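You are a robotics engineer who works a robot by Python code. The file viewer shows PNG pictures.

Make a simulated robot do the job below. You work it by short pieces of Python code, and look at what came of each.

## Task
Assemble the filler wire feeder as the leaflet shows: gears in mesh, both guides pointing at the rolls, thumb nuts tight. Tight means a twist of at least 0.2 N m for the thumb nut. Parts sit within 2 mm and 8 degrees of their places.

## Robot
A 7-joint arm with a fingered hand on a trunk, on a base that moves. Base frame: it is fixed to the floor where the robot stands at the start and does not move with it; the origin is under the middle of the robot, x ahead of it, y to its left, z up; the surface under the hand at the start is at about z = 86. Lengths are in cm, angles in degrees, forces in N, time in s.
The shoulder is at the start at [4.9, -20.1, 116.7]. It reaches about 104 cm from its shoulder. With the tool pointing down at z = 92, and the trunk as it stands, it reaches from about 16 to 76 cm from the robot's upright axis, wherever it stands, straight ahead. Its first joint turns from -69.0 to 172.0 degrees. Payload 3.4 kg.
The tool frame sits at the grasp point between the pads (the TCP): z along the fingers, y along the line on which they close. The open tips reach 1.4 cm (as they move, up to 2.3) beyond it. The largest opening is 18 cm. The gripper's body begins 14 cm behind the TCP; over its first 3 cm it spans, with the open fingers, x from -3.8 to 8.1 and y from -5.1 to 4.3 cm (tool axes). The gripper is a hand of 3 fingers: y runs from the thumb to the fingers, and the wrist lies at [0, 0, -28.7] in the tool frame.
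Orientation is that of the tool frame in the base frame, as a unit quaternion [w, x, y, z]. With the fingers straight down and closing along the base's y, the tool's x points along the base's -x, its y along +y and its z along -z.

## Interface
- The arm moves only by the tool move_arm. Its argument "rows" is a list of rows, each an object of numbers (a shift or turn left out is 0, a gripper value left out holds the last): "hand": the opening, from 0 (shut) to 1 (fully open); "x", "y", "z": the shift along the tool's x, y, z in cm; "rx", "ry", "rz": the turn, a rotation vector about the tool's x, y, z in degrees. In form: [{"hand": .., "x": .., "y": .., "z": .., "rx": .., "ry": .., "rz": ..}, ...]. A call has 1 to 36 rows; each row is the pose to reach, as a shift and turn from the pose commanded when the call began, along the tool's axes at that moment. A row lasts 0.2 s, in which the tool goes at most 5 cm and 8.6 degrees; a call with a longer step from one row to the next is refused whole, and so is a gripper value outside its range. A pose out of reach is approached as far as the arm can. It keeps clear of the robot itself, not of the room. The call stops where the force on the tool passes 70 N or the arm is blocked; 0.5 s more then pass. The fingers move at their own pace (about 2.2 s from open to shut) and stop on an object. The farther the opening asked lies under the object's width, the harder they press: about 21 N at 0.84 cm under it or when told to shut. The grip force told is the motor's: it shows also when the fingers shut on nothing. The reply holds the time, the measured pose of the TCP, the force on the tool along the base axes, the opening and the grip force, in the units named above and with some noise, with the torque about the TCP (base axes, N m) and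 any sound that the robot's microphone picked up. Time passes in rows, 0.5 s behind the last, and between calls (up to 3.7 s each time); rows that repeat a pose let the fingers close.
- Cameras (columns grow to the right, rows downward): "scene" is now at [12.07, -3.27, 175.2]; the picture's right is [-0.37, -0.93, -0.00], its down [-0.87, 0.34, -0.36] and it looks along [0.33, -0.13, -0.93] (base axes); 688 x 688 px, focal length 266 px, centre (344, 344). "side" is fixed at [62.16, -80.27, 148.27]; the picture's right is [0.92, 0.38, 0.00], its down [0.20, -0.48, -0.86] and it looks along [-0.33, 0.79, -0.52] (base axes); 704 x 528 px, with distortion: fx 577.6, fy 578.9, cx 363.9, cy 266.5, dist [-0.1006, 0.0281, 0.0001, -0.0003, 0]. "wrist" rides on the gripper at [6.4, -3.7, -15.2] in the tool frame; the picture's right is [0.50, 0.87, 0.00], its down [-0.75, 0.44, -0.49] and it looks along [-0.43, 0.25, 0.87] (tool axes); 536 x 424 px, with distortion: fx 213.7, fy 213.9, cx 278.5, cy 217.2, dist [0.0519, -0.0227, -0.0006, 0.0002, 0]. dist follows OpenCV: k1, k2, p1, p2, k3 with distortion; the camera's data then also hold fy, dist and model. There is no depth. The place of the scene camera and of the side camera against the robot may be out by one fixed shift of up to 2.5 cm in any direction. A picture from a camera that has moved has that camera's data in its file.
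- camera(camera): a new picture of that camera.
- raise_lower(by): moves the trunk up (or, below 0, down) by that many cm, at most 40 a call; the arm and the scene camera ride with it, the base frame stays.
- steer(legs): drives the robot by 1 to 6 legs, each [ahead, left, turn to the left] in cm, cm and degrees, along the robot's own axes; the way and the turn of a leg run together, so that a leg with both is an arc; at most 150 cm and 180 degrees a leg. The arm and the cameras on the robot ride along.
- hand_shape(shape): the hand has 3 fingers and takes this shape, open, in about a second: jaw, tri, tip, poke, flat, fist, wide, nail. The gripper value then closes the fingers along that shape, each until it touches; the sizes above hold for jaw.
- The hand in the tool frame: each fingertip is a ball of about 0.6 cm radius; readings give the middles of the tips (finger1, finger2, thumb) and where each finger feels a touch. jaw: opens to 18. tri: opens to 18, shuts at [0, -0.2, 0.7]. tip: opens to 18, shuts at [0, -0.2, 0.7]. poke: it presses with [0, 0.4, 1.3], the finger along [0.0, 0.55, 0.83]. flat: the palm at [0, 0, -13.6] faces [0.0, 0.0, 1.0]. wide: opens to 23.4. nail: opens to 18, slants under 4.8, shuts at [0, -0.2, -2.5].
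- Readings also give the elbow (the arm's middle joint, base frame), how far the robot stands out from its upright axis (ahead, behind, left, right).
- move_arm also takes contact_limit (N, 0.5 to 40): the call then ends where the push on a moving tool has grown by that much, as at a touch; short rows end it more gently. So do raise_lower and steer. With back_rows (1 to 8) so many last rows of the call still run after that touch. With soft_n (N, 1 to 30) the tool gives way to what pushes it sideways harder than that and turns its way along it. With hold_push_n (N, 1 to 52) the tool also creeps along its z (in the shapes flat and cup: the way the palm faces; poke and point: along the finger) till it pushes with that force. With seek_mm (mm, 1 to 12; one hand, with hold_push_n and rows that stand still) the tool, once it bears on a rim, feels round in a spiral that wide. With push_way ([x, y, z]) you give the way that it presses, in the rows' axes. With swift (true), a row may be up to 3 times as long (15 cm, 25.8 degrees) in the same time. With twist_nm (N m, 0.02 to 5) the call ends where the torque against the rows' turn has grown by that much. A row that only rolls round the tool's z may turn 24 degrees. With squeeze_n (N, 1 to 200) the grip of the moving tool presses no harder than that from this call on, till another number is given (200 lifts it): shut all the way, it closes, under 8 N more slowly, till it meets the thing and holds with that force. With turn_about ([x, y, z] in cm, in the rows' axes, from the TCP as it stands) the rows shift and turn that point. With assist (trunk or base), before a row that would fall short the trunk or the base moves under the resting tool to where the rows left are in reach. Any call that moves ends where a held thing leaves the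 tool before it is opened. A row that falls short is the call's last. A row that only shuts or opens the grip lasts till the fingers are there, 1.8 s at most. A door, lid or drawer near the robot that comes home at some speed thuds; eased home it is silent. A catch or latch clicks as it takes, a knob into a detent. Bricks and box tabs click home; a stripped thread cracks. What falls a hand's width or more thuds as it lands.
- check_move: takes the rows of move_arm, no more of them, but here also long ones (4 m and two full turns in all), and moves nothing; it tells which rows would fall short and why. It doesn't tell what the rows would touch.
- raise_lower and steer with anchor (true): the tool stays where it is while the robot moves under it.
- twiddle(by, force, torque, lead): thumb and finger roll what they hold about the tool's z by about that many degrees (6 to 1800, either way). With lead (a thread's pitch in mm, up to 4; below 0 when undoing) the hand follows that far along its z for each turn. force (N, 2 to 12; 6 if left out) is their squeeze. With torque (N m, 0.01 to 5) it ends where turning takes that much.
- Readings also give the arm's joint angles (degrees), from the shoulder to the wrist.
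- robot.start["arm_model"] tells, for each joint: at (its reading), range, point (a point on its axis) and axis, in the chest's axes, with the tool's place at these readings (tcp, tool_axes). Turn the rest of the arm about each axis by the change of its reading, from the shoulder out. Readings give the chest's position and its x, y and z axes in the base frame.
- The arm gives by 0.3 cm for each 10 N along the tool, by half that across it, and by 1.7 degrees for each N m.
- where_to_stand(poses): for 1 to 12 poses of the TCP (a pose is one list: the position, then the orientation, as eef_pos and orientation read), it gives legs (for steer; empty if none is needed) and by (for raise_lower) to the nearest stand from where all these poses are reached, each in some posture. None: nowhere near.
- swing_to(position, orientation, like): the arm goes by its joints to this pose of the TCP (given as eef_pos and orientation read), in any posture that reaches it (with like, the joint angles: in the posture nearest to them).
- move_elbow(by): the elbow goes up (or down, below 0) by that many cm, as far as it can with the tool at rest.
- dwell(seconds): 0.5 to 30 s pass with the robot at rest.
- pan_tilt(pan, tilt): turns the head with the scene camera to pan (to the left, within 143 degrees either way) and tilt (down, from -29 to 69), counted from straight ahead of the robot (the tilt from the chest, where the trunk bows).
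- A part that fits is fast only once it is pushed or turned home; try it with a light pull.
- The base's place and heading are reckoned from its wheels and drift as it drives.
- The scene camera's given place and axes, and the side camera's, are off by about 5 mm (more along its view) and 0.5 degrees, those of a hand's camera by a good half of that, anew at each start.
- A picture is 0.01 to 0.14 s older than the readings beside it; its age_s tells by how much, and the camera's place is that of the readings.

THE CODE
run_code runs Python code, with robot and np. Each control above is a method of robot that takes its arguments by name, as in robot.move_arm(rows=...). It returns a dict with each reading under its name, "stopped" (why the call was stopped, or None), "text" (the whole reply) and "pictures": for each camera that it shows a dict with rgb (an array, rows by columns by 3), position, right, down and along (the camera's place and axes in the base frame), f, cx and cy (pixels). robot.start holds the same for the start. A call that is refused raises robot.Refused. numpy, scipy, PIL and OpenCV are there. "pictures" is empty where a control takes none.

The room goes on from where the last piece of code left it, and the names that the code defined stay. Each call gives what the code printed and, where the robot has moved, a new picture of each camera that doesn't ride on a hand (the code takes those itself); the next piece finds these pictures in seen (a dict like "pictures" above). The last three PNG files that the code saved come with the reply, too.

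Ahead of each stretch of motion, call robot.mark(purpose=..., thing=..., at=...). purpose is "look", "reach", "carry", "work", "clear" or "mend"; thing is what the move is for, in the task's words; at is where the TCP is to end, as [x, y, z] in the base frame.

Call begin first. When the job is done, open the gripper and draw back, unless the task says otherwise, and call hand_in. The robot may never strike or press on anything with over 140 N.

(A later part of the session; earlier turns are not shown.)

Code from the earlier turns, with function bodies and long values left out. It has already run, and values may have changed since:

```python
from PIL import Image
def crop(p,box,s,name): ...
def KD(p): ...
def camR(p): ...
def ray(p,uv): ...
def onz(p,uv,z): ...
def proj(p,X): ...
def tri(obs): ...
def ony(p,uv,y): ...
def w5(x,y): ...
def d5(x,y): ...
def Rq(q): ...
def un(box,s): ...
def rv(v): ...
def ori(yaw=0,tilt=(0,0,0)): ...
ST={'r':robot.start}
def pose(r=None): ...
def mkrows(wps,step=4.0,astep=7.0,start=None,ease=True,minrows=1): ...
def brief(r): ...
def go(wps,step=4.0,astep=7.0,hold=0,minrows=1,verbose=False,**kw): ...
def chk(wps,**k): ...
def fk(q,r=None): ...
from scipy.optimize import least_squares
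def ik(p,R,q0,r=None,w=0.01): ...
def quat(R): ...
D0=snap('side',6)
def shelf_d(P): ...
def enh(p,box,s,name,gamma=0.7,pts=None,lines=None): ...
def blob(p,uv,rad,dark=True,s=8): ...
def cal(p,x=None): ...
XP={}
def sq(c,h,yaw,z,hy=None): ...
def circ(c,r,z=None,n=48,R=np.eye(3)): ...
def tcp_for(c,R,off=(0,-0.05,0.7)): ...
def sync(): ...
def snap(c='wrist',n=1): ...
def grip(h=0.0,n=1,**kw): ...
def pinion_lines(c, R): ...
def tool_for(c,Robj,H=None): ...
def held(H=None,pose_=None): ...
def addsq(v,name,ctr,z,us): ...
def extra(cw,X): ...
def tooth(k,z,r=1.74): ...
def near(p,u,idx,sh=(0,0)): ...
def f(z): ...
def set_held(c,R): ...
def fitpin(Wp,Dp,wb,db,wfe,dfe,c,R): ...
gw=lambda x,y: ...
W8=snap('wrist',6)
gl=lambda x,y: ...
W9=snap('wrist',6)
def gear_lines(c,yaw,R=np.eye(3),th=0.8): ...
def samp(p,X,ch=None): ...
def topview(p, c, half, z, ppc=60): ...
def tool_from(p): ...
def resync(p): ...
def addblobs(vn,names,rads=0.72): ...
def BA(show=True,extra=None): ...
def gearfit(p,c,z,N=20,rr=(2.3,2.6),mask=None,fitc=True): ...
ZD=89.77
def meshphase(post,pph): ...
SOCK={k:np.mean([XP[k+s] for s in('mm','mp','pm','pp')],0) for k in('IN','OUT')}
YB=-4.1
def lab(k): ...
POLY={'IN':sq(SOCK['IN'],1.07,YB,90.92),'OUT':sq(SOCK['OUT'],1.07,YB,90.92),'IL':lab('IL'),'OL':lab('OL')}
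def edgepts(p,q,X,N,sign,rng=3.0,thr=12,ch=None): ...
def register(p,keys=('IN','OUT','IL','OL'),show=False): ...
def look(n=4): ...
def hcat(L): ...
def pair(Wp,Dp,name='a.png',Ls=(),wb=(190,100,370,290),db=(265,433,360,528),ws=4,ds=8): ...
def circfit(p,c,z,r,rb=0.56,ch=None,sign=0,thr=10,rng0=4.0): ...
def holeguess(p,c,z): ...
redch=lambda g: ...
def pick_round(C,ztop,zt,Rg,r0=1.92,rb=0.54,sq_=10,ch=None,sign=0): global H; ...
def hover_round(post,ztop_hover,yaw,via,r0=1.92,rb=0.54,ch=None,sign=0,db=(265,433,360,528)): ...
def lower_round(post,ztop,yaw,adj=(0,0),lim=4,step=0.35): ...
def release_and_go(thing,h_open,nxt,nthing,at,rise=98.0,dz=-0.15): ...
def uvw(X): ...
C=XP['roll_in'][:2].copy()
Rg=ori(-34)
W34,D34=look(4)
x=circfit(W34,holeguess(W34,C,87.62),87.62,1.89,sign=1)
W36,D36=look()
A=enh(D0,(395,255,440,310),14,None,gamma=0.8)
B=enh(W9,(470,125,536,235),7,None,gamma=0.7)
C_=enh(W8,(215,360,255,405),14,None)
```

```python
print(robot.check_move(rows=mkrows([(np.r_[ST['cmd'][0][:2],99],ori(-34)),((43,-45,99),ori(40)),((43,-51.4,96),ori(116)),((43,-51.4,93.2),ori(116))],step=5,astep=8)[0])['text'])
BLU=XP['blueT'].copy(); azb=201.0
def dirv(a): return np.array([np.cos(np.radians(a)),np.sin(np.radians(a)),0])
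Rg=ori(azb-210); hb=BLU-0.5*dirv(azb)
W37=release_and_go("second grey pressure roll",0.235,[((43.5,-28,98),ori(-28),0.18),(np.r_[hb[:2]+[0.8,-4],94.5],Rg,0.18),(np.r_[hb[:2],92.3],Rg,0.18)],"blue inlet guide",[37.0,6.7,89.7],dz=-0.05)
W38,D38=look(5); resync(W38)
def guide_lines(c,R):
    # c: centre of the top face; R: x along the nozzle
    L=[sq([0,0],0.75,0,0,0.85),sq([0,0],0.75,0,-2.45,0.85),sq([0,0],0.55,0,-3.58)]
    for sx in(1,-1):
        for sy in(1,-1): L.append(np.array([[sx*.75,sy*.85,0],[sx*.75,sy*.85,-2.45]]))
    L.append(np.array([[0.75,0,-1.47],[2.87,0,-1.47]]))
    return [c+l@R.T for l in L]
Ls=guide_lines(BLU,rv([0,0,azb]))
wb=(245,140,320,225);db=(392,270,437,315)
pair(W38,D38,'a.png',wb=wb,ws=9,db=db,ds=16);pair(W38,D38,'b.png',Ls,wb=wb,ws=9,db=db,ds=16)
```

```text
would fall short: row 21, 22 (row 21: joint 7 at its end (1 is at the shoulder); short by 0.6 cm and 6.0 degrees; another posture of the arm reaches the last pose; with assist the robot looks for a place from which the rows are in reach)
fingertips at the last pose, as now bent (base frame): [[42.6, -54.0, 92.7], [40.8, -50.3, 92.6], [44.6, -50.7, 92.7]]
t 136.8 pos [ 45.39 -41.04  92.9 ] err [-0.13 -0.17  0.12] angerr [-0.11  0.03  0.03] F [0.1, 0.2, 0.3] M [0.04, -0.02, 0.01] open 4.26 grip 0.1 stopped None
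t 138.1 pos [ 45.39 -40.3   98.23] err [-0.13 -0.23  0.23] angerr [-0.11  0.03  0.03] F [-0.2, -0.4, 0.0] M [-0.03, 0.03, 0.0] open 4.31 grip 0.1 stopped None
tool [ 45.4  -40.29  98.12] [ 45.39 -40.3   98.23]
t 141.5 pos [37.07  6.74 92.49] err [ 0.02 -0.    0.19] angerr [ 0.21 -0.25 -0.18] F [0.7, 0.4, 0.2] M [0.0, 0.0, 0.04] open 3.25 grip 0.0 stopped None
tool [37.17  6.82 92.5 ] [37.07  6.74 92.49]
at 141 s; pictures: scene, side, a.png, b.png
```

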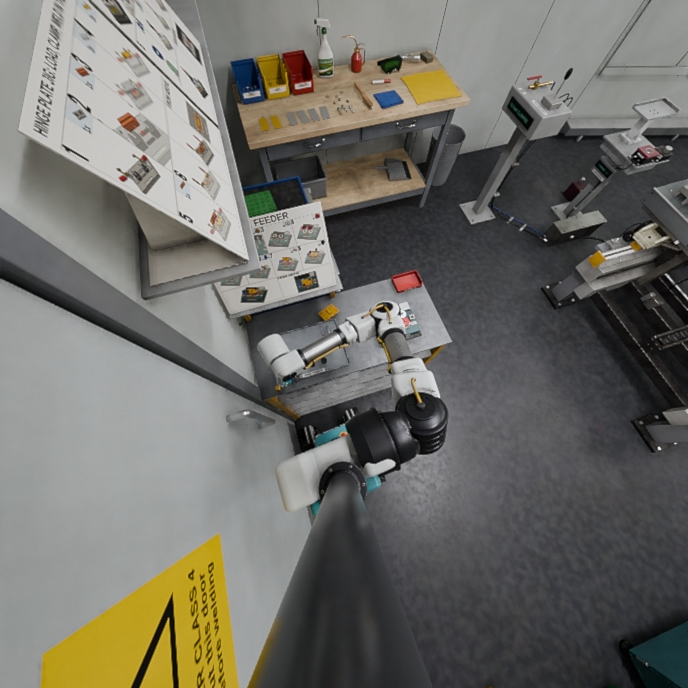

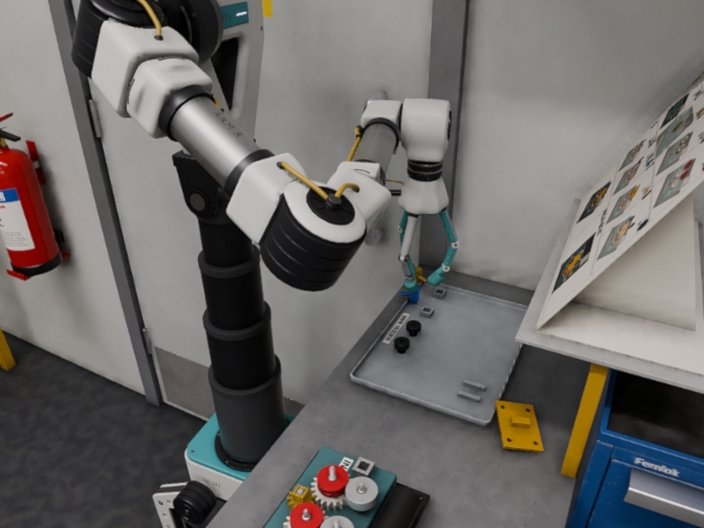

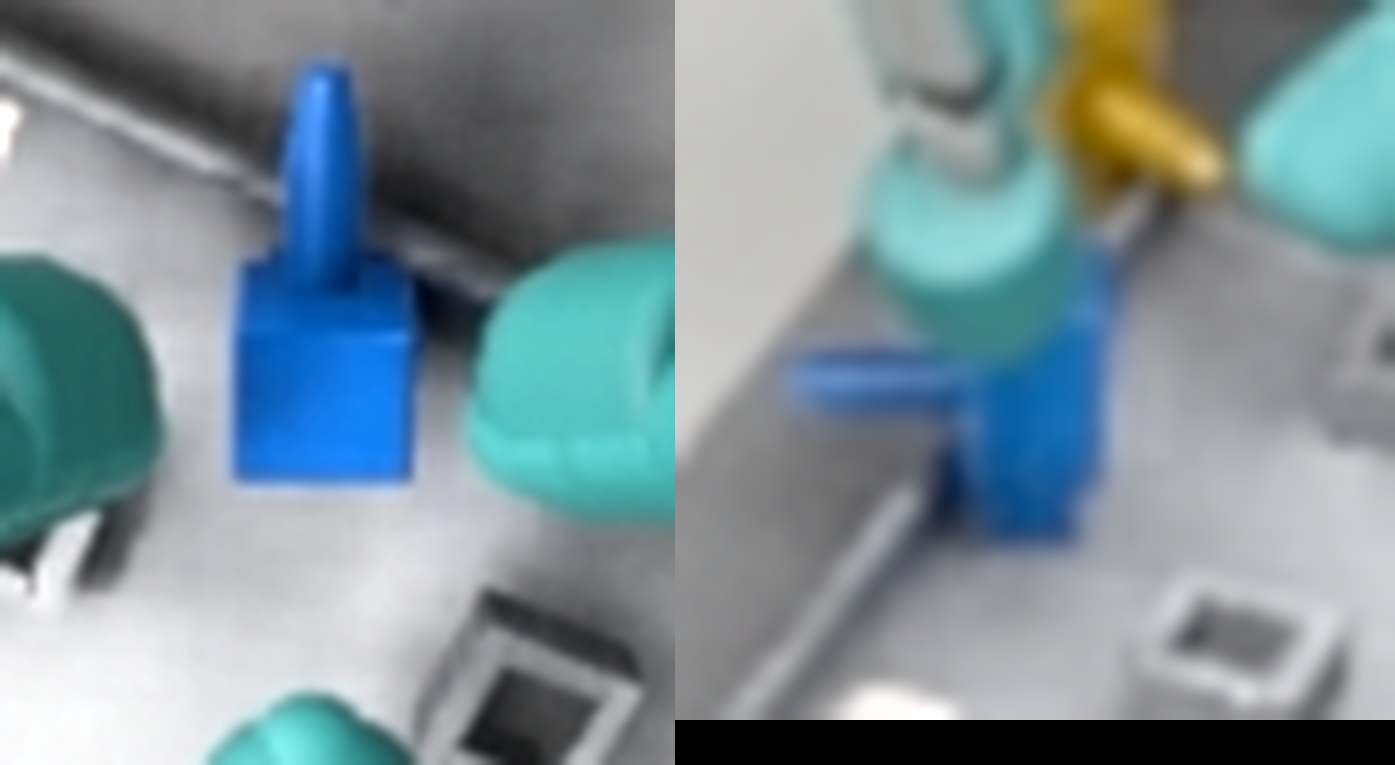

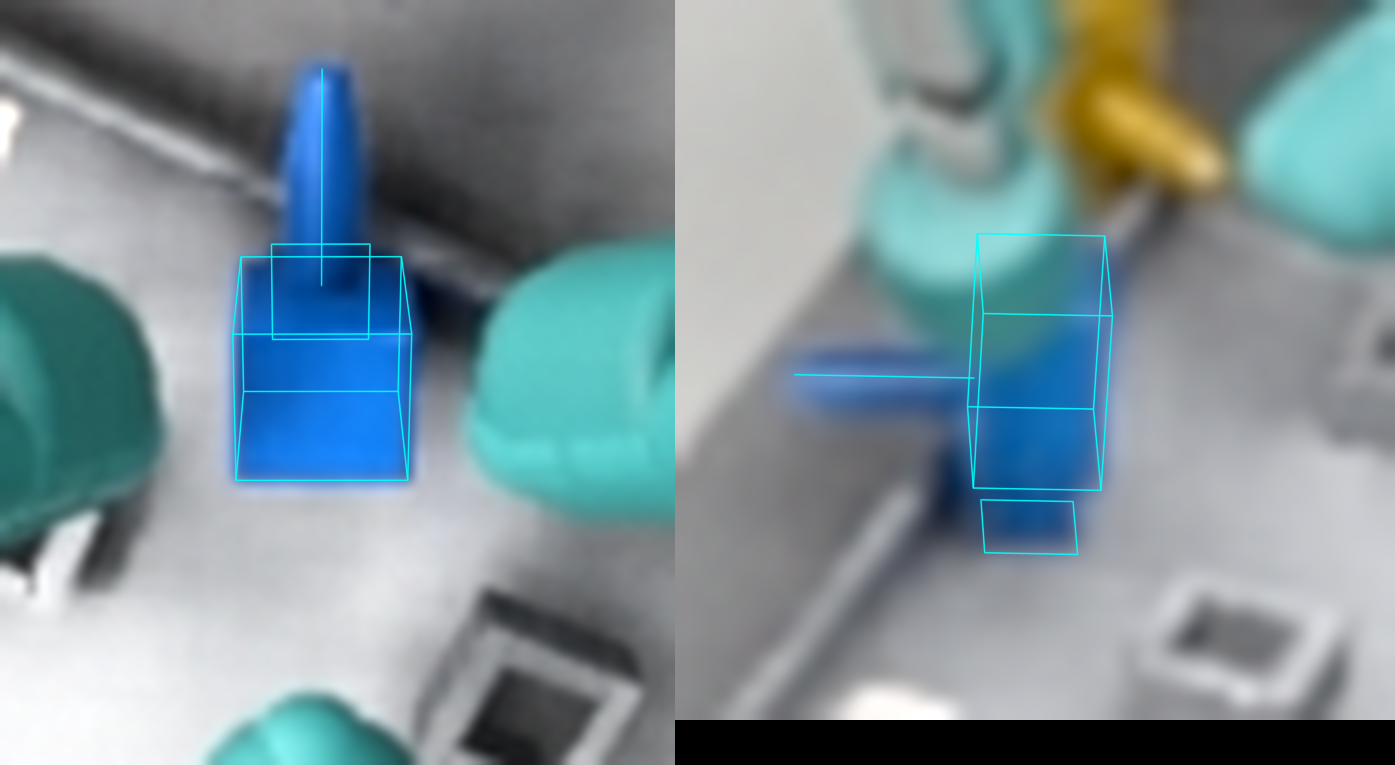

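```python
def guide_top(p,c,az,ch,z=None):
    """fit the top face (back and two side edges) and the nozzle's outline; upright guide"""
    q=cal(p); x=np.r_[c[:2],az]; z=c[2]
    loc=[];Nn=[]
    for t in np.linspace(-.6,.6,7):
        loc+=[[-.75,t,0],[t*.9,.85,0],[t*.9,-.85,0]];Nn+=[[-1,0,0],[0,1,0],[0,-1,0]]
    for t in np.linspace(1.0,1.7,5):
        loc+=[[t,.37,-1.47],[t,-.37,-1.47]];Nn+=[[0,1,0],[0,-1,0]]
    for t in np.linspace(2.3,2.7,5):
        loc+=[[t,.37-(t-1.8)*.15,-1.47],[t,-.37+(t-1.8)*.15,-1.47]];Nn+=[[0,1,0],[0,-1,0]]
    loc=np.array(loc,float);Nn=np.array(Nn,float)
    P_=lambda x:np.r_[x[:2],z]+loc@rv([0,0,x[2]]).T
    for rg in (3.5,2,1.5):
        U,nn,ok=edgepts(p,q,P_(x),Nn@rv([0,0,x[2]]).T,1,rg,6,ch)
        f=lambda x:((proj(q,P_(x)[ok])-U[ok])*nn[ok]).sum(1)
        s=least_squares(f,x,loss='cauchy',f_scale=0.5); x=s.x
    print('guide',x,'n',ok.sum(),'mad',np.median(abs(s.fun)).round(2)); return np.r_[x[:2],z],x[2]
bluech=lambda g:g[...,2]-g[...,1]
c,az=guide_top(W38,BLU,azb,bluech); pt,Rt=tool_from(W38); print(Rt.T@(c-pt))
ST['cmd']=(pt,Rt); Rg=ori(az-210)
pg=c-0.5*dirv(az); pg[2]=89.75
r=go([(pg+[0,0,1.9],Rg),(pg,Rg)],step=0.45,contact_limit=3)
W39,D39=look(4); c,az=guide_top(W39,c,az,bluech); pt,Rt=tool_from(W39); print(pt,'guide in nozzle axes from hand axis',rv([0,0,az]).T@(c-pt),r['fingertips'])
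pair(W39,D39,'a.png',guide_lines(c,rv([0,0,az])),wb=(245,150,320,235),ws=9,db=db,ds=16)
```

```text
guide [ 36.61   6.57 200.57] n 40 mad 0.23
[ 0.52 -0.34  2.65]
t 143.6 pos [37.13  6.74 89.53] err [ 0.05 -0.01 -0.22] angerr [ 0.32 -0.26  0.26] F [-0.4, -0.5, 1.6] M [0.01, 0.02, -0.03] open 3.25 grip 0.1 stopped None
guide [ 36.52   6.59 200.86] n 41 mad 0.28
[37.02  6.8  89.61] guide in nozzle axes from hand axis [0.54 0.02 0.25] [[1.94, 1.09, 0.71], [-1.99, 1.12, 0.67], [0.02, -2.2, 0.76]]
at 144 s; pictures: scene, side, a.png
```

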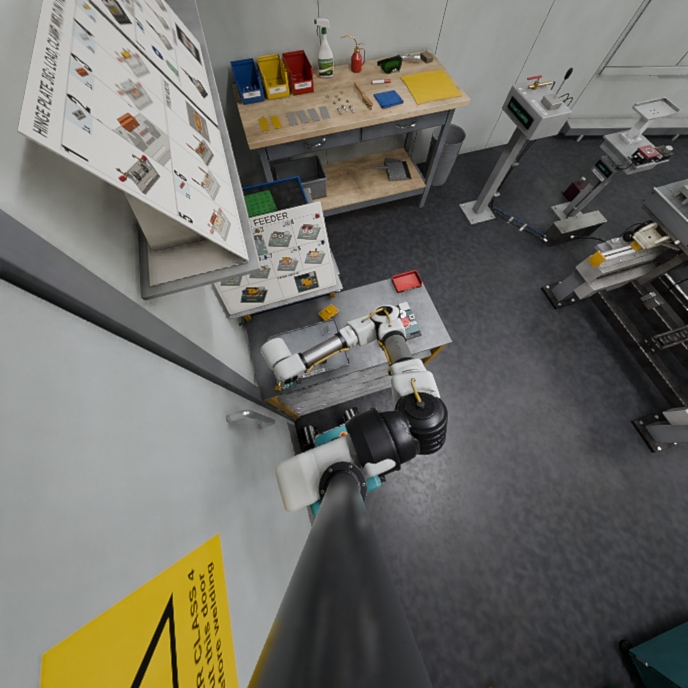

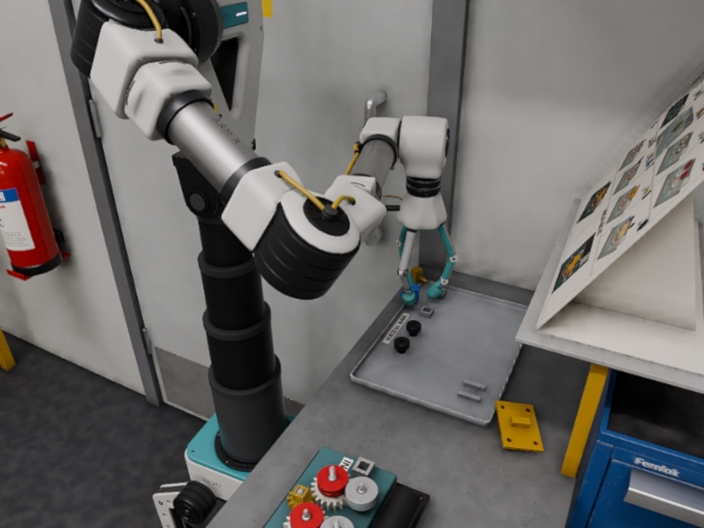

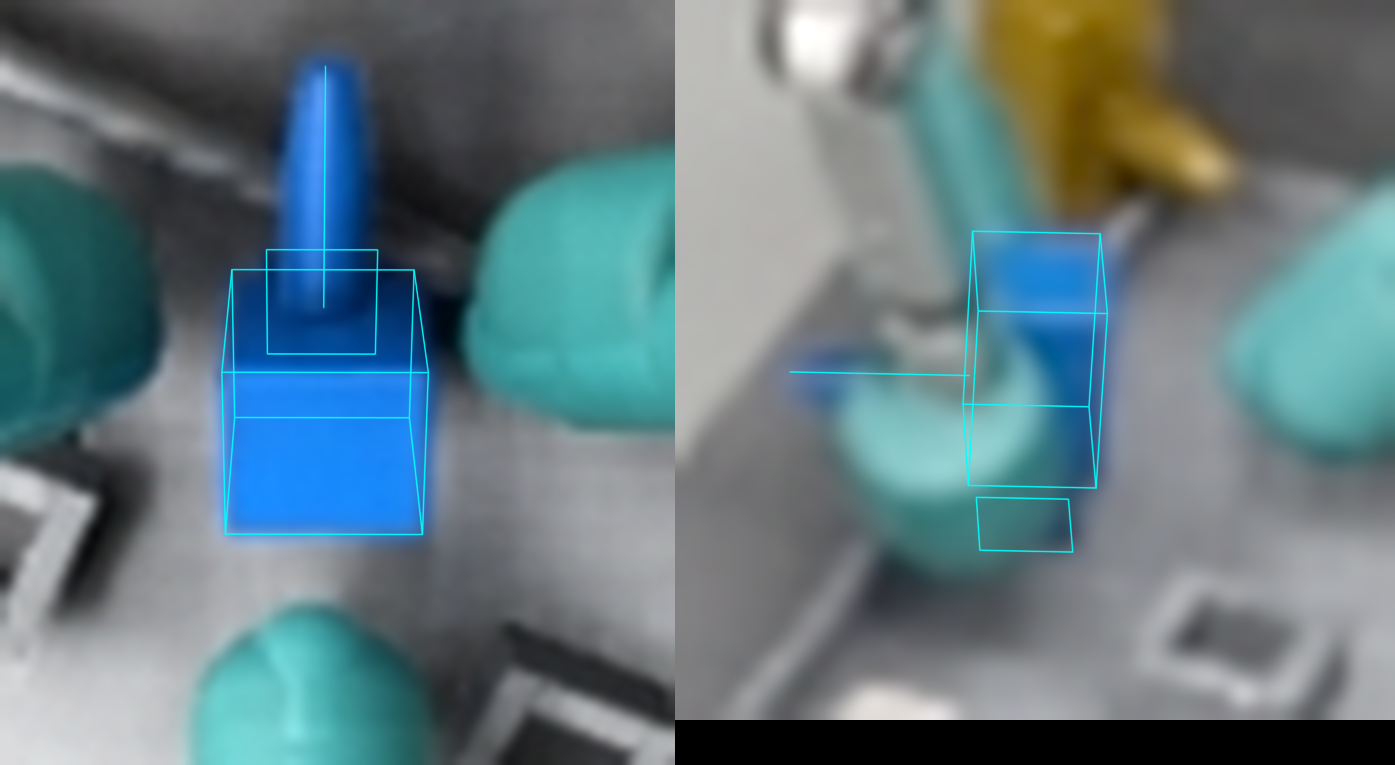

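```python
r=grip(0,2,squeeze_n=7)
W40,D40=look(4); c2,az2=guide_top(W40,c,az,bluech); pt,Rt=tool_from(W40); print(pt,'guide',rv([0,0,az]).T@(c2-pt))
pair(W40,D40,'a.png',wb=(245,150,320,235),ws=9,db=db,ds=16);pair(W40,D40,'b.png',guide_lines(c2,rv([0,0,az2])),wb=(245,150,320,235),ws=9,db=db,ds=16)
```

```text
t 145.2 pos [37.08  6.76 89.52] err [ 0.    0.01 -0.23] angerr [ 0.1  -0.12  0.26] F [0.1, -0.3, 0.5] M [-0.02, -0.03, -0.02] open 1.43 grip 4.9 stopped None
[[1.37, 0.82, 0.74], [-0.72, 0.37, 0.66], [0.01, -1.56, 0.65]] ['touch: [[1.24, 0.38, 0.67], [-0.15, -0.02, 0.7], [0.17, -1.16, 0.65]]']
guide [ 36.46   6.49 199.85] n 40 mad 0.27
[37.02  6.75 89.55] guide [0.61 0.05 0.3 ]
at 145 s; pictures: scene, side, a.png, b.png
```

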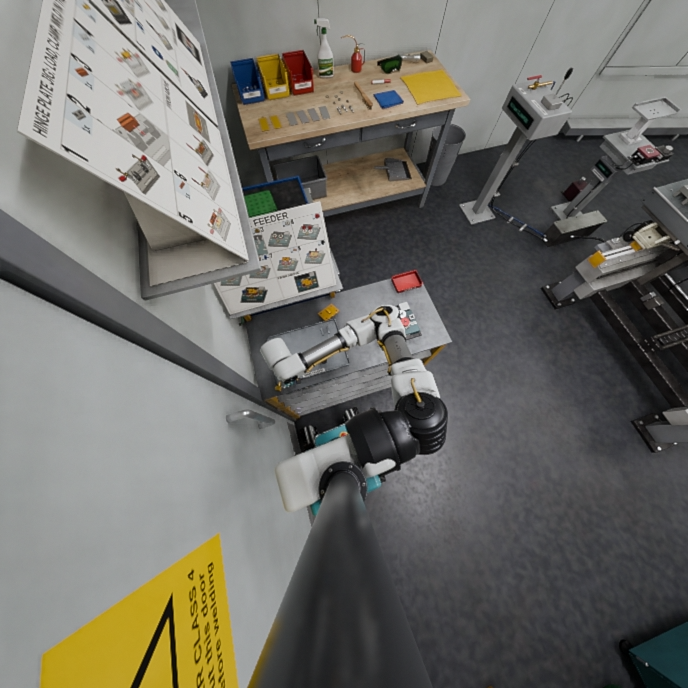

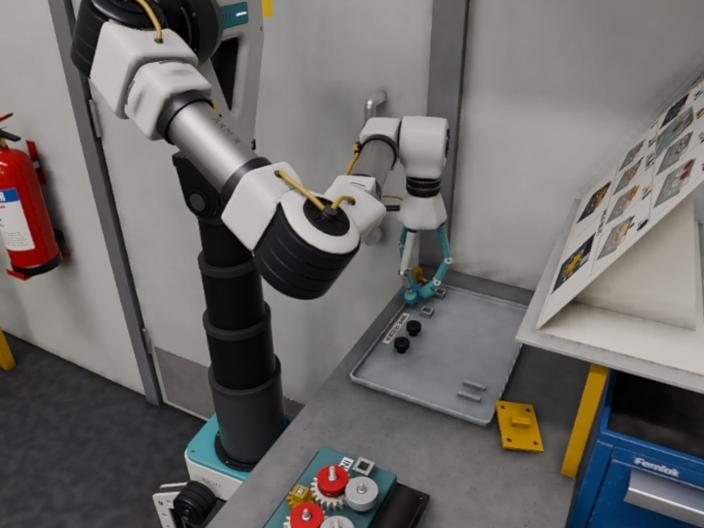

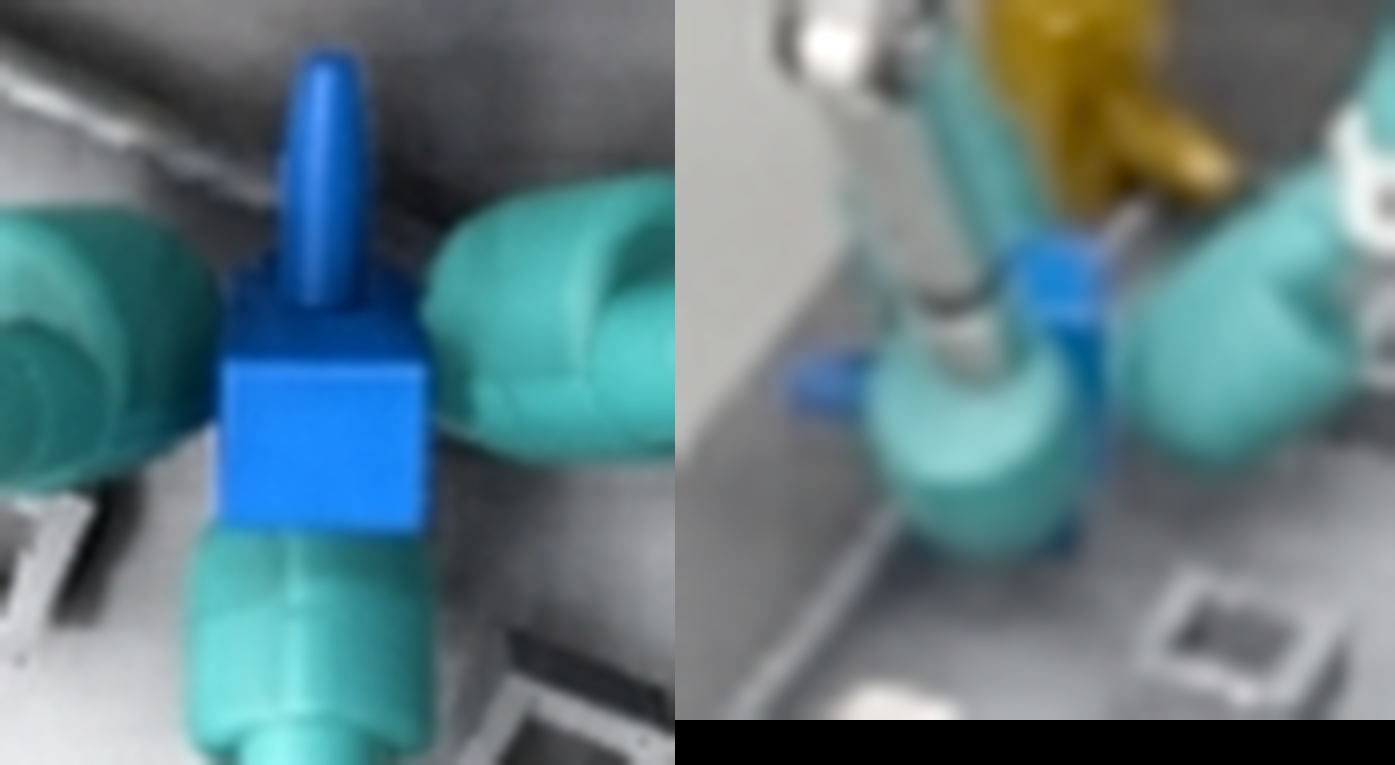

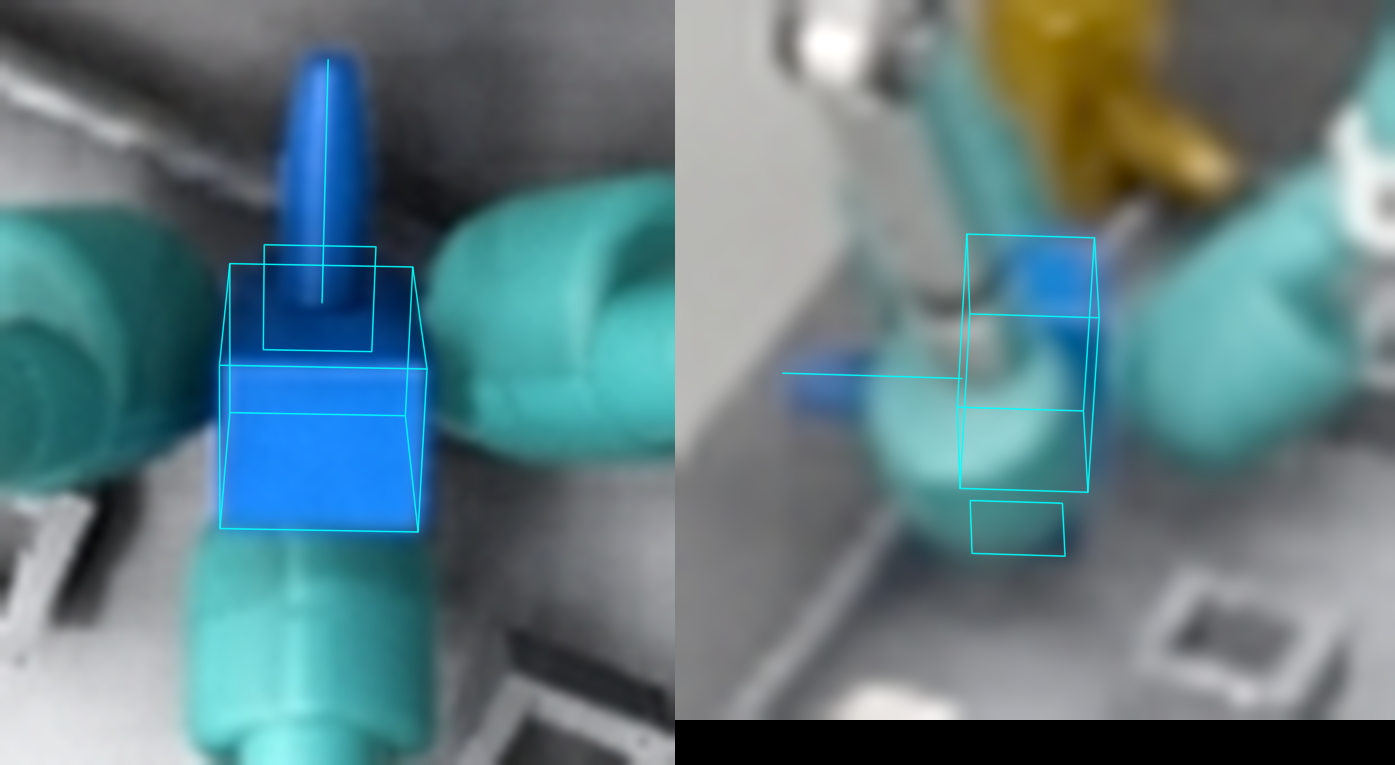

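```python
H={'c':Rt.T@(c2-pt),'R':Rt.T@rv([0,0,az2])}; resync(W40); p,R=ST['cmd']
Ro=rv([0,0,YB-90]); ph,Rh=tool_for(np.r_[SOCK['IN'][:2],90.92+0.7+3.58],Ro)
robot.mark(purpose="carry",thing="blue inlet guide",at=(ph-[0,0,1.8]).round(1).tolist())
r=go([(p+[0,0,3.5],R),((39,-2,96.5),ori(5)),(ph+[-0.5,5,2.2],Rh),(ph+[0,0.6,0.8],Rh),(ph,Rh)],step=3.2,hold=1); print(r['fingertips'],r.get('touch'))
W41,D41=look(5); W41r=register(W41); pt,Rt=tool_from(W41r); c=pt+Rt@H['c']; Rr=Rt@H['R']; az=np.degrees(np.arctan2(Rr[1,0],Rr[0,0])); print(c,az)
c2,az2=guide_top(W41r,c,az,bluech)
Ls=guide_lines(c2,rv([0,0,az2]))+[POLY['IN'],sq(SOCK['IN'],0.6,YB,90.92)]
pair(W41r,D41,'a.png',wb=(245,150,320,235),ws=9,db=(335,420,395,485),ds=12);pair(W41r,D41,'b.png',Ls,wb=(245,150,320,235),ws=9,db=(335,420,395,485),ds=12)
```

```text
tool [37.02  6.75 89.55] [37.08  6.76 89.52]
t 149.0 pos [ 44.03 -35.4   95.14] err [0.05 0.14 0.24] angerr [-0.06  0.1   0.02] F [0.4, -0.3, -0.7] M [0.0, -0.02, 0.0] open 1.44 grip 6.9 stopped None
[[1.4, 0.8, 0.66], [-0.53, 0.26, 0.61], [0.01, -1.4, 0.69]] [[1.16, 0.52, 0.72], [-0.1, 0.1, 0.57], [0.18, -1.15, 0.74]]
reg [-0.01 -0.02  0.05  0.01 -0.01  0.01] n 22 mad 0.18
[ 43.95 -36.02  95.33] -94.19987650098695
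guide [ 43.89 -36.11 -92.38] n 41 mad 0.42
at 149 s; pictures: scene, side, a.png, b.png
```

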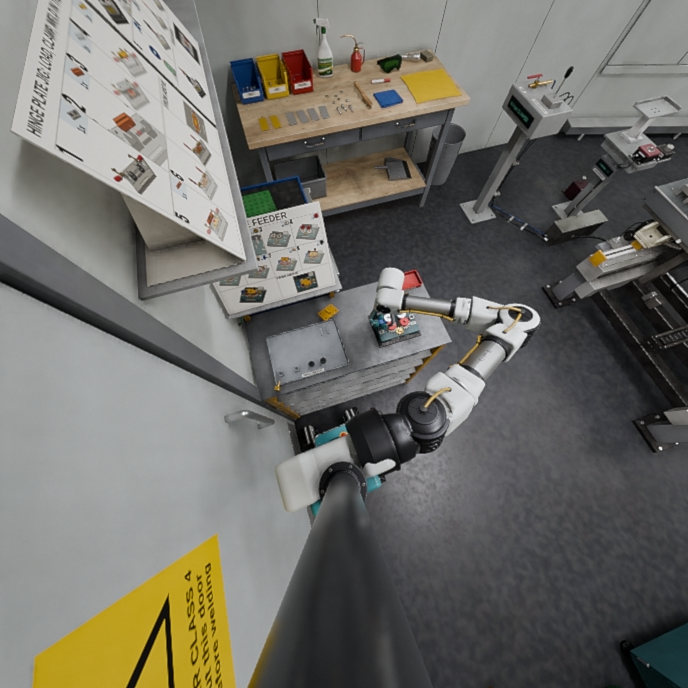

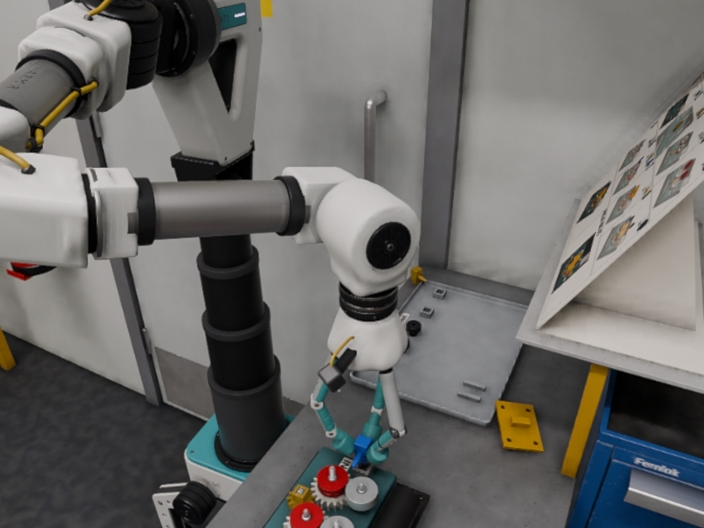

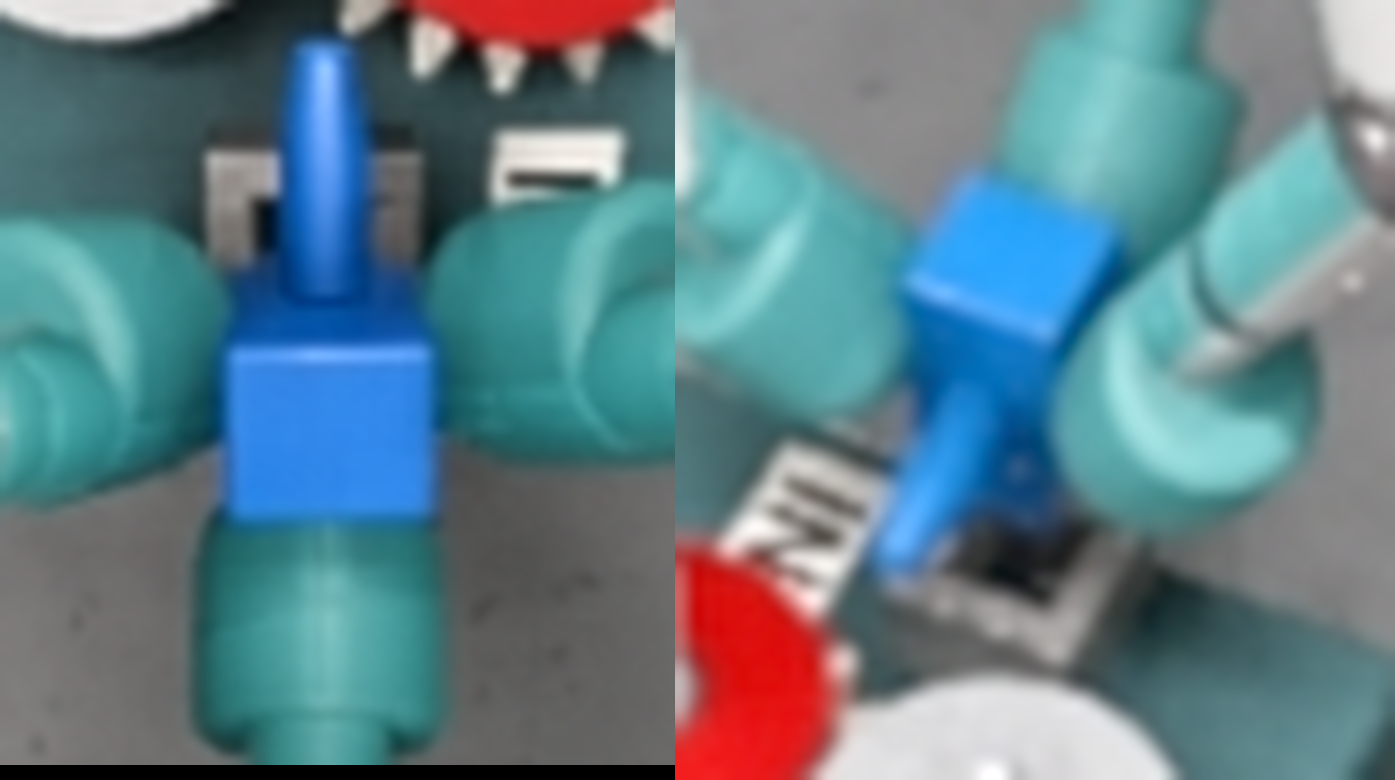

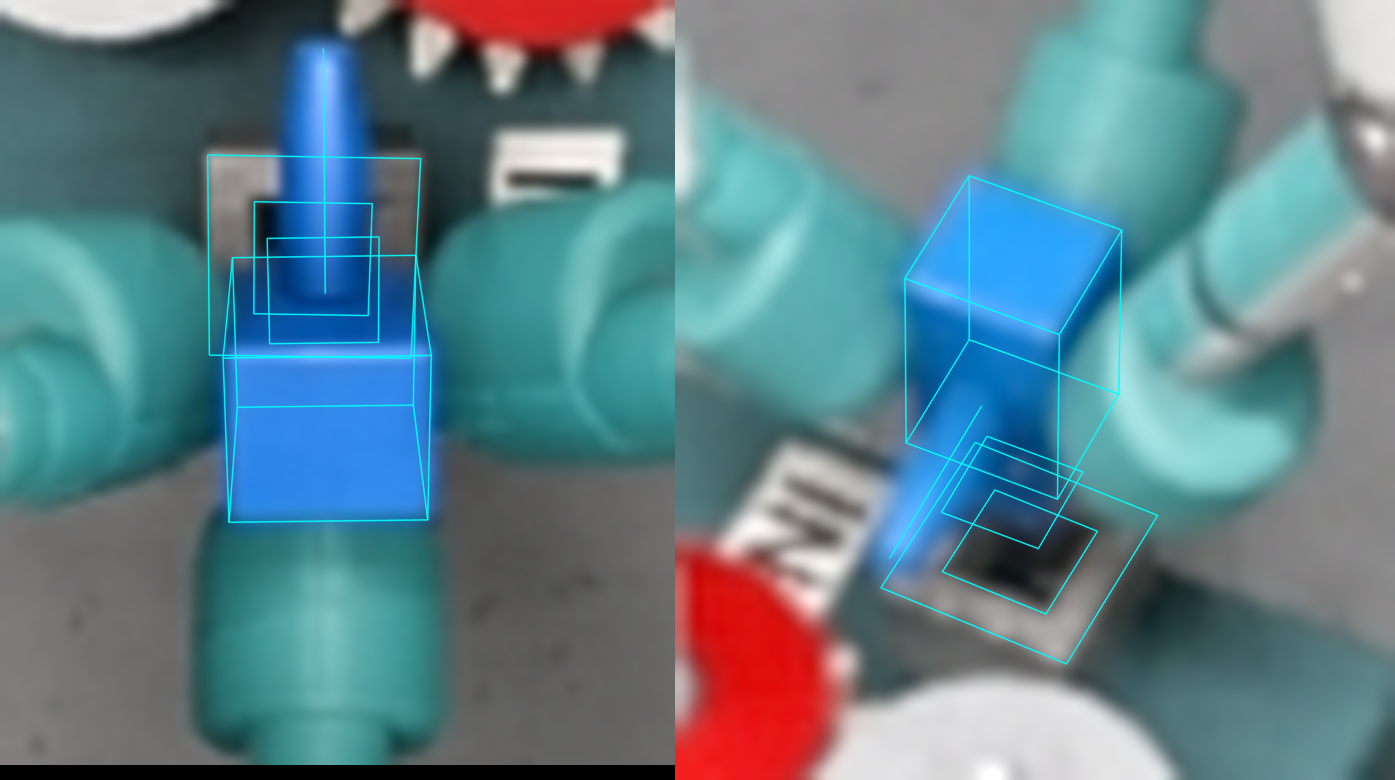

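```python
ST['cmd']=(pt,Rt); Rr=rv([0,0,az2])@rv([0,3.0,0]); set_held(c2,Rr); print('peg',c2+Rr@[0,0,-3.58])
p1,R1=tool_for(np.r_[SOCK['IN'][:2],90.92+0.3+3.58],Ro); p2,_=tool_for(np.r_[SOCK['IN'][:2],ZD+3.5],Ro)
r=go([(p1,R1)],step=0.5,astep=3)
r=go([(p2,R1)],step=0.25,contact_limit=2.5); print(r.get('touch'),'top',held()[0])
W42,D42=look(4); pair(W42,D42,'a.png',wb=(245,150,320,235),ws=9,db=(335,430,395,495),ds=12)
```

```text
peg [ 43.9  -35.92  91.75]
t 150.1 pos [ 44.13 -35.53  94.51] err [ 0.07 -0.06  0.05] angerr [-0.19 -0.26  0.  ] F [-0.4, 0.0, -0.6] M [-0.02, 0.02, -0.02] open 1.46 grip 7.2 stopped None
t 152.1 pos [ 44.16 -35.55  93.08] err [ 0.1  -0.08  0.15] angerr [-0.19 -0.26  0.  ] F [-0.8, -0.1, 0.8] M [0.01, -0.01, 0.0] open 1.47 grip 7.0 stopped None
[[1.2, 0.44, 0.6], [-0.12, 0.09, 0.72], [0.23, -1.11, 0.72]] top [ 44.1  -36.23  93.42]
at 152 s; pictures: scene, side, a.png
```

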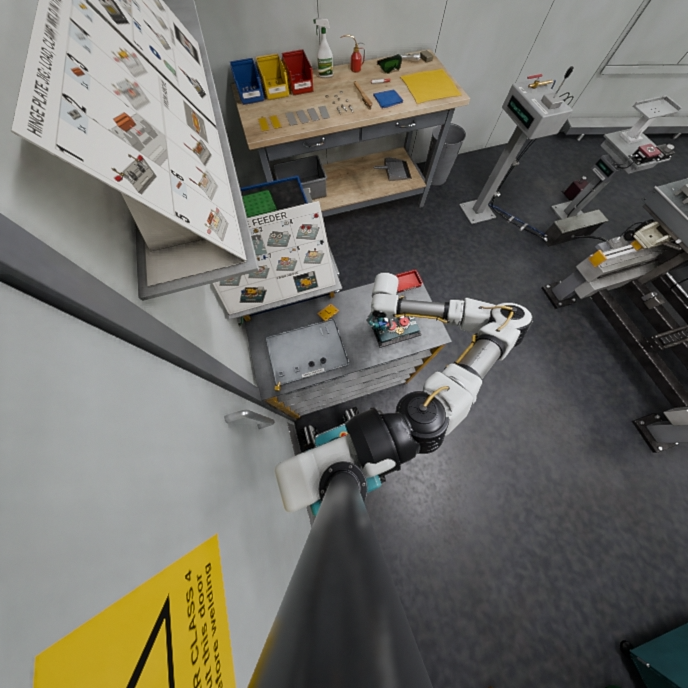

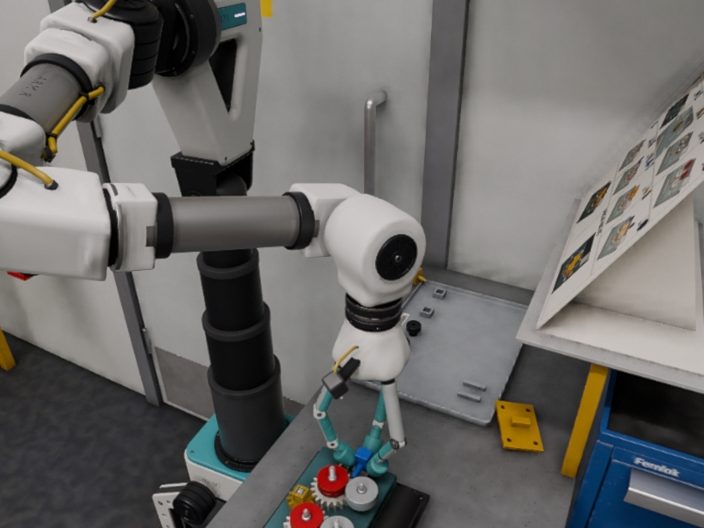

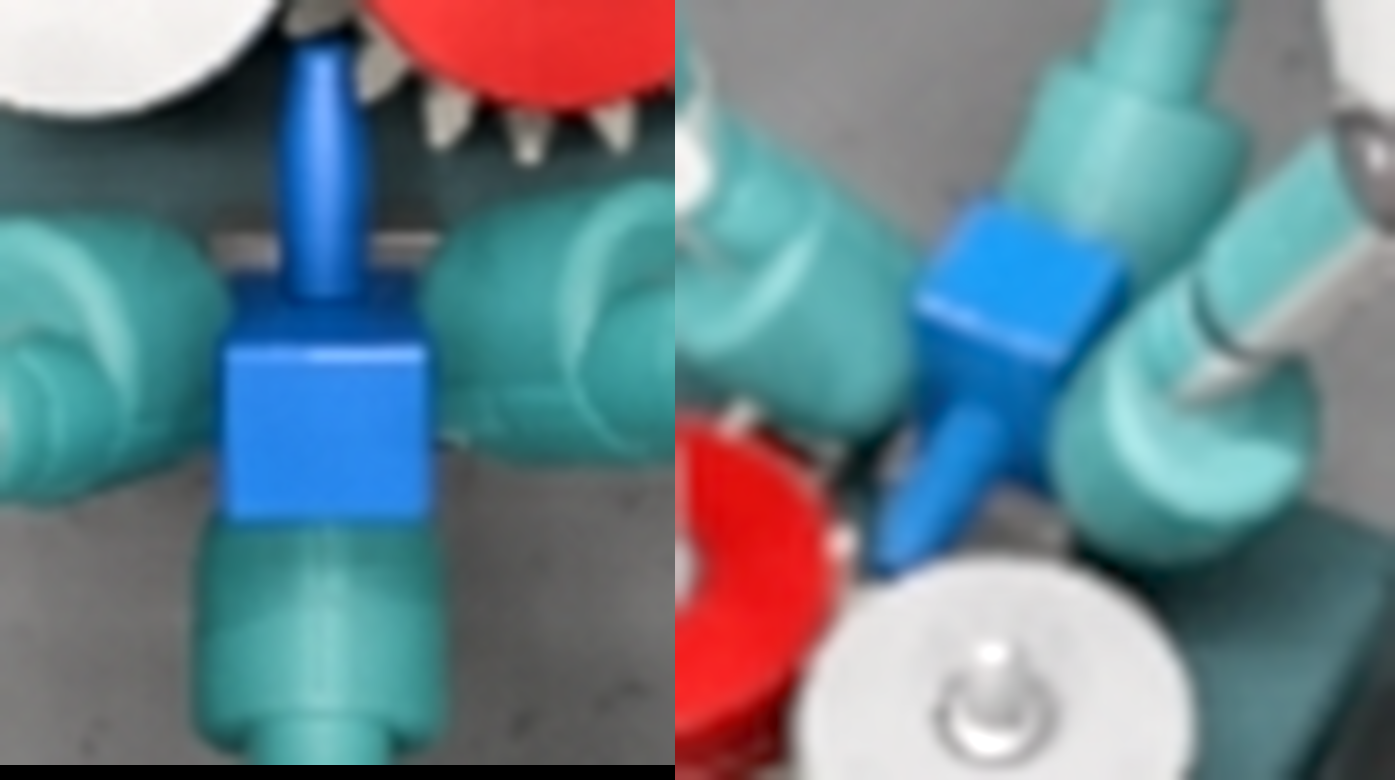

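```python
p,R=ST['cmd']
r=go([(p+[-0.05,0,-0.3],R)],step=0.15,contact_limit=2.5); print('top',held()[0])
for t in (8,12,16):
    Rp_=rv(np.cross([0,0,1.],dirv(YB+90))*t)@ori(YB+120)
    rows,_=mkrows([(np.r_[p[:2],99],ori(56)),((43,-51.4,97),Rp_),((43,-51.4,93.0),Rp_)],step=5,astep=8)
    rows2,_=mkrows([(np.r_[p[:2],99],ori(56)),((43,-51.4,97),Rp_),((43,-51.4,93.0),Rp_),((43,-51.4,93.0),rv([0,0,4])@Rp_)],step=5,astep=8)
    print(t,Rp_[:,2],robot.check_move(rows=rows)['text'][:90],'|',robot.check_move(rows=rows2)['text'][:90], ik(np.array([43,-51.4,93]),Rp_,np.array(ST['r']['joint angles'])+[0,0,0,0,0,0,-60],w=0.003))
```

```text
t 153.3 pos [ 44.16 -35.57  93.07] err [ 0.15 -0.1   0.44] angerr [-0.19 -0.26  0.  ] F [-0.3, 0.9, 1.7] M [0.02, -0.01, -0.01] open 1.49 grip 7.1 stopped stopped in row 4: the force on the tool changed by as much as was asked; the commanded pose now lies on the row's line, as far along as the tool got
time_s: 153.3
eef_pos: [44.16, -35.57, 93.07]
orientation: [-0.015, -0.462, 0.887, -0.024]
contact_force: [-0.3, 0.9, 1.7]
moment: [0.02, -0.01, -0.01]
opening: 1.49
finger_force: 7.1
shape: tip
fingertips: [[1.4, 0.8, 0.66], [-0.53, 0.26, 0.61], [0.01, -1.4, 0.69]]
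touch: [[1.18, 0.47, 0.7], [-0.09, 0.14, 0.76], [0.11, -1.09, 0.7]]
joint angles: [67.0, 71.6, -89.0, 123.7, 70.2, -79.8, -90.5]
elbow: [16.17, -55.46, 130.65]
joints allow a turn about the tool's z of: [260.0, -80.0]
trunk travel left (down, up): [-47.3, 6.9]
robot x, y, heading: [0.24, -0.25, 0.2]
stands out: [50.3, 25.5, 23.8, 63.5]
chest position: [0.3, -0.75, 136.64]
chest axes: [[1.0, 0.0, -0.0043], [0.0, 1.0, 0.0049], [0.0043, -0.0049, 1.0]]
head pan, tilt: [-21.5, 68.8]
stopped in row 4: the force on the tool changed by as much as was asked; the commanded pose now lies on the row's line, as far along as the tool got
top [ 44.1  -36.25  93.41]
8 [-0.01 -0.14 -0.99] every row is in reach
fingertips at the last pose, as now bent (base frame): [[42.8, -53.1 | every row is in reach
fingertips at the last pose, as now bent (base frame): [[42.9, -53.1 (array([  66.63,   81.72,  -89.57,  113.29,   70.86,  -75.57, -170.3 ]), np.float64(0.0007726407499903639))
12 [-0.01 -0.21 -0.98] every row is in reach
fingertips at the last pose, as now bent (base frame): [[42.8, -53.1 | every row is in reach
fingertips at the last pose, as now bent (base frame): [[42.9, -53.1 (array([  66.5 ,   80.43,  -90.46,  114.64,   66.7 ,  -78.32, -166.74]), np.float64(0.0005442930335564447))
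16 [-0.02 -0.27 -0.96] every row is in reach
fingertips at the last pose, as now bent (base frame): [[42.8, -53.1 | every row is in reach
fingertips at the last pose, as now bent (base frame): [[42.9, -53.1 (array([  66.38,   78.95,  -91.48,  115.69,   62.85,  -81.29, -163.45]), np.float64(0.00036105686332267274))
at 153 s; pictures: scene, side
```

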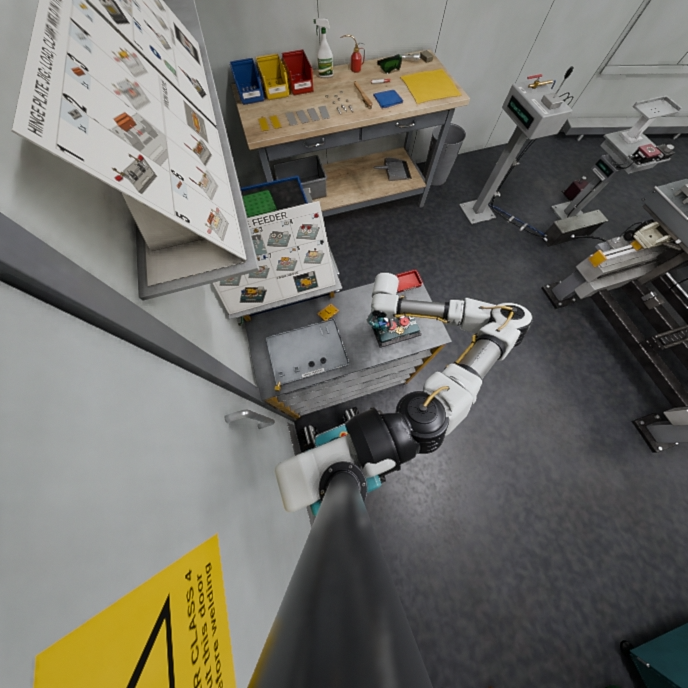

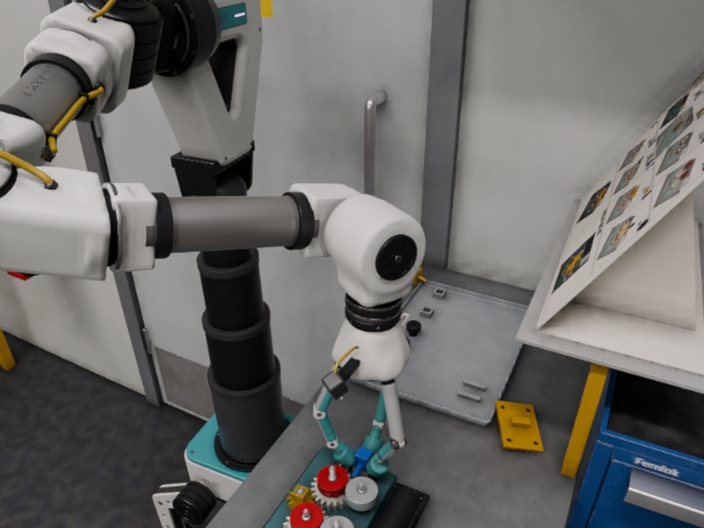

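```python
BRS=XP['brassT'].copy(); azr=-29.3
def brass_pose(c,az,dz=0):
    R=rv(np.cross([0,0,1.],dirv(az))*10)@ori(az+30)
    return tcp_for(c-0.6*dirv(az)+[0,0,-0.9+dz],R,(0,0,0.7)),R
hb,Rg=brass_pose(BRS,azr,2.7); print(hb)
W43=release_and_go("blue inlet guide",0.175,[((41.5,-22,97.5),ori(40),0.18),(hb+[1.5,-5,2.5],Rg,0.18),(hb,Rg,0.18)],"brass outlet guide",(hb-[0,0,2.7]).round(1).tolist(),rise=97.2,dz=0.0)
W44,D44=look(5); resync(W44)
brch=lambda g:np.minimum(g[...,0],g[...,1])-g[...,2]
c,az=guide_top(W44,BRS,azr,brch)
wb=(240,150,325,235);db=(395,255,440,300)
pair(W44,D44,'a.png',guide_lines(c,rv([0,0,az])),wb=wb,ws=9,db=db,ds=16)
W43r=register(W43); pair(W43r,D44,'b.png',guide_lines(np.r_[SOCK['IN'][:2],93.38],rv([0,0,YB-90])),wb=(235,120,325,215),ws=8,db=(330,435,395,505),ds=11)
```

```text
[34.14 13.89 91.85]
t 154.7 pos [ 44.1  -35.58  92.91] err [-0.06 -0.01 -0.16] angerr [ 0.05  0.15 -0.  ] F [-0.4, 0.8, 0.6] M [0.0, 0.0, 0.01] open 3.32 grip 0.0 stopped None
t 156.1 pos [ 44.21 -34.75  97.06] err [ 0.05  0.02 -0.14] angerr [ 0.05  0.15 -0.  ] F [0.5, 0.7, -0.1] M [-0.01, -0.03, 0.04] open 3.32 grip 0.1 stopped None
tool [ 44.19 -34.79  97.04] [ 44.21 -34.75  97.06]
t 159.3 pos [33.84 13.98 92.04] err [-0.3   0.09  0.19] angerr [-0.12  0.14  0.12] F [0.2, -0.8, -0.1] M [-0.01, -0.04, -0.01] open 3.32 grip 0.0 stopped None
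tool [34.   13.82 91.98] [33.84 13.98 92.04]
guide [ 34.6   13.66 -28.8 ] n 40 mad 0.35
reg [ 0.04 -0.   -0.    0.    0.02 -0.  ] n 22 mad 0.25
at 159 s; pictures: scene, side, a.png, b.png
```

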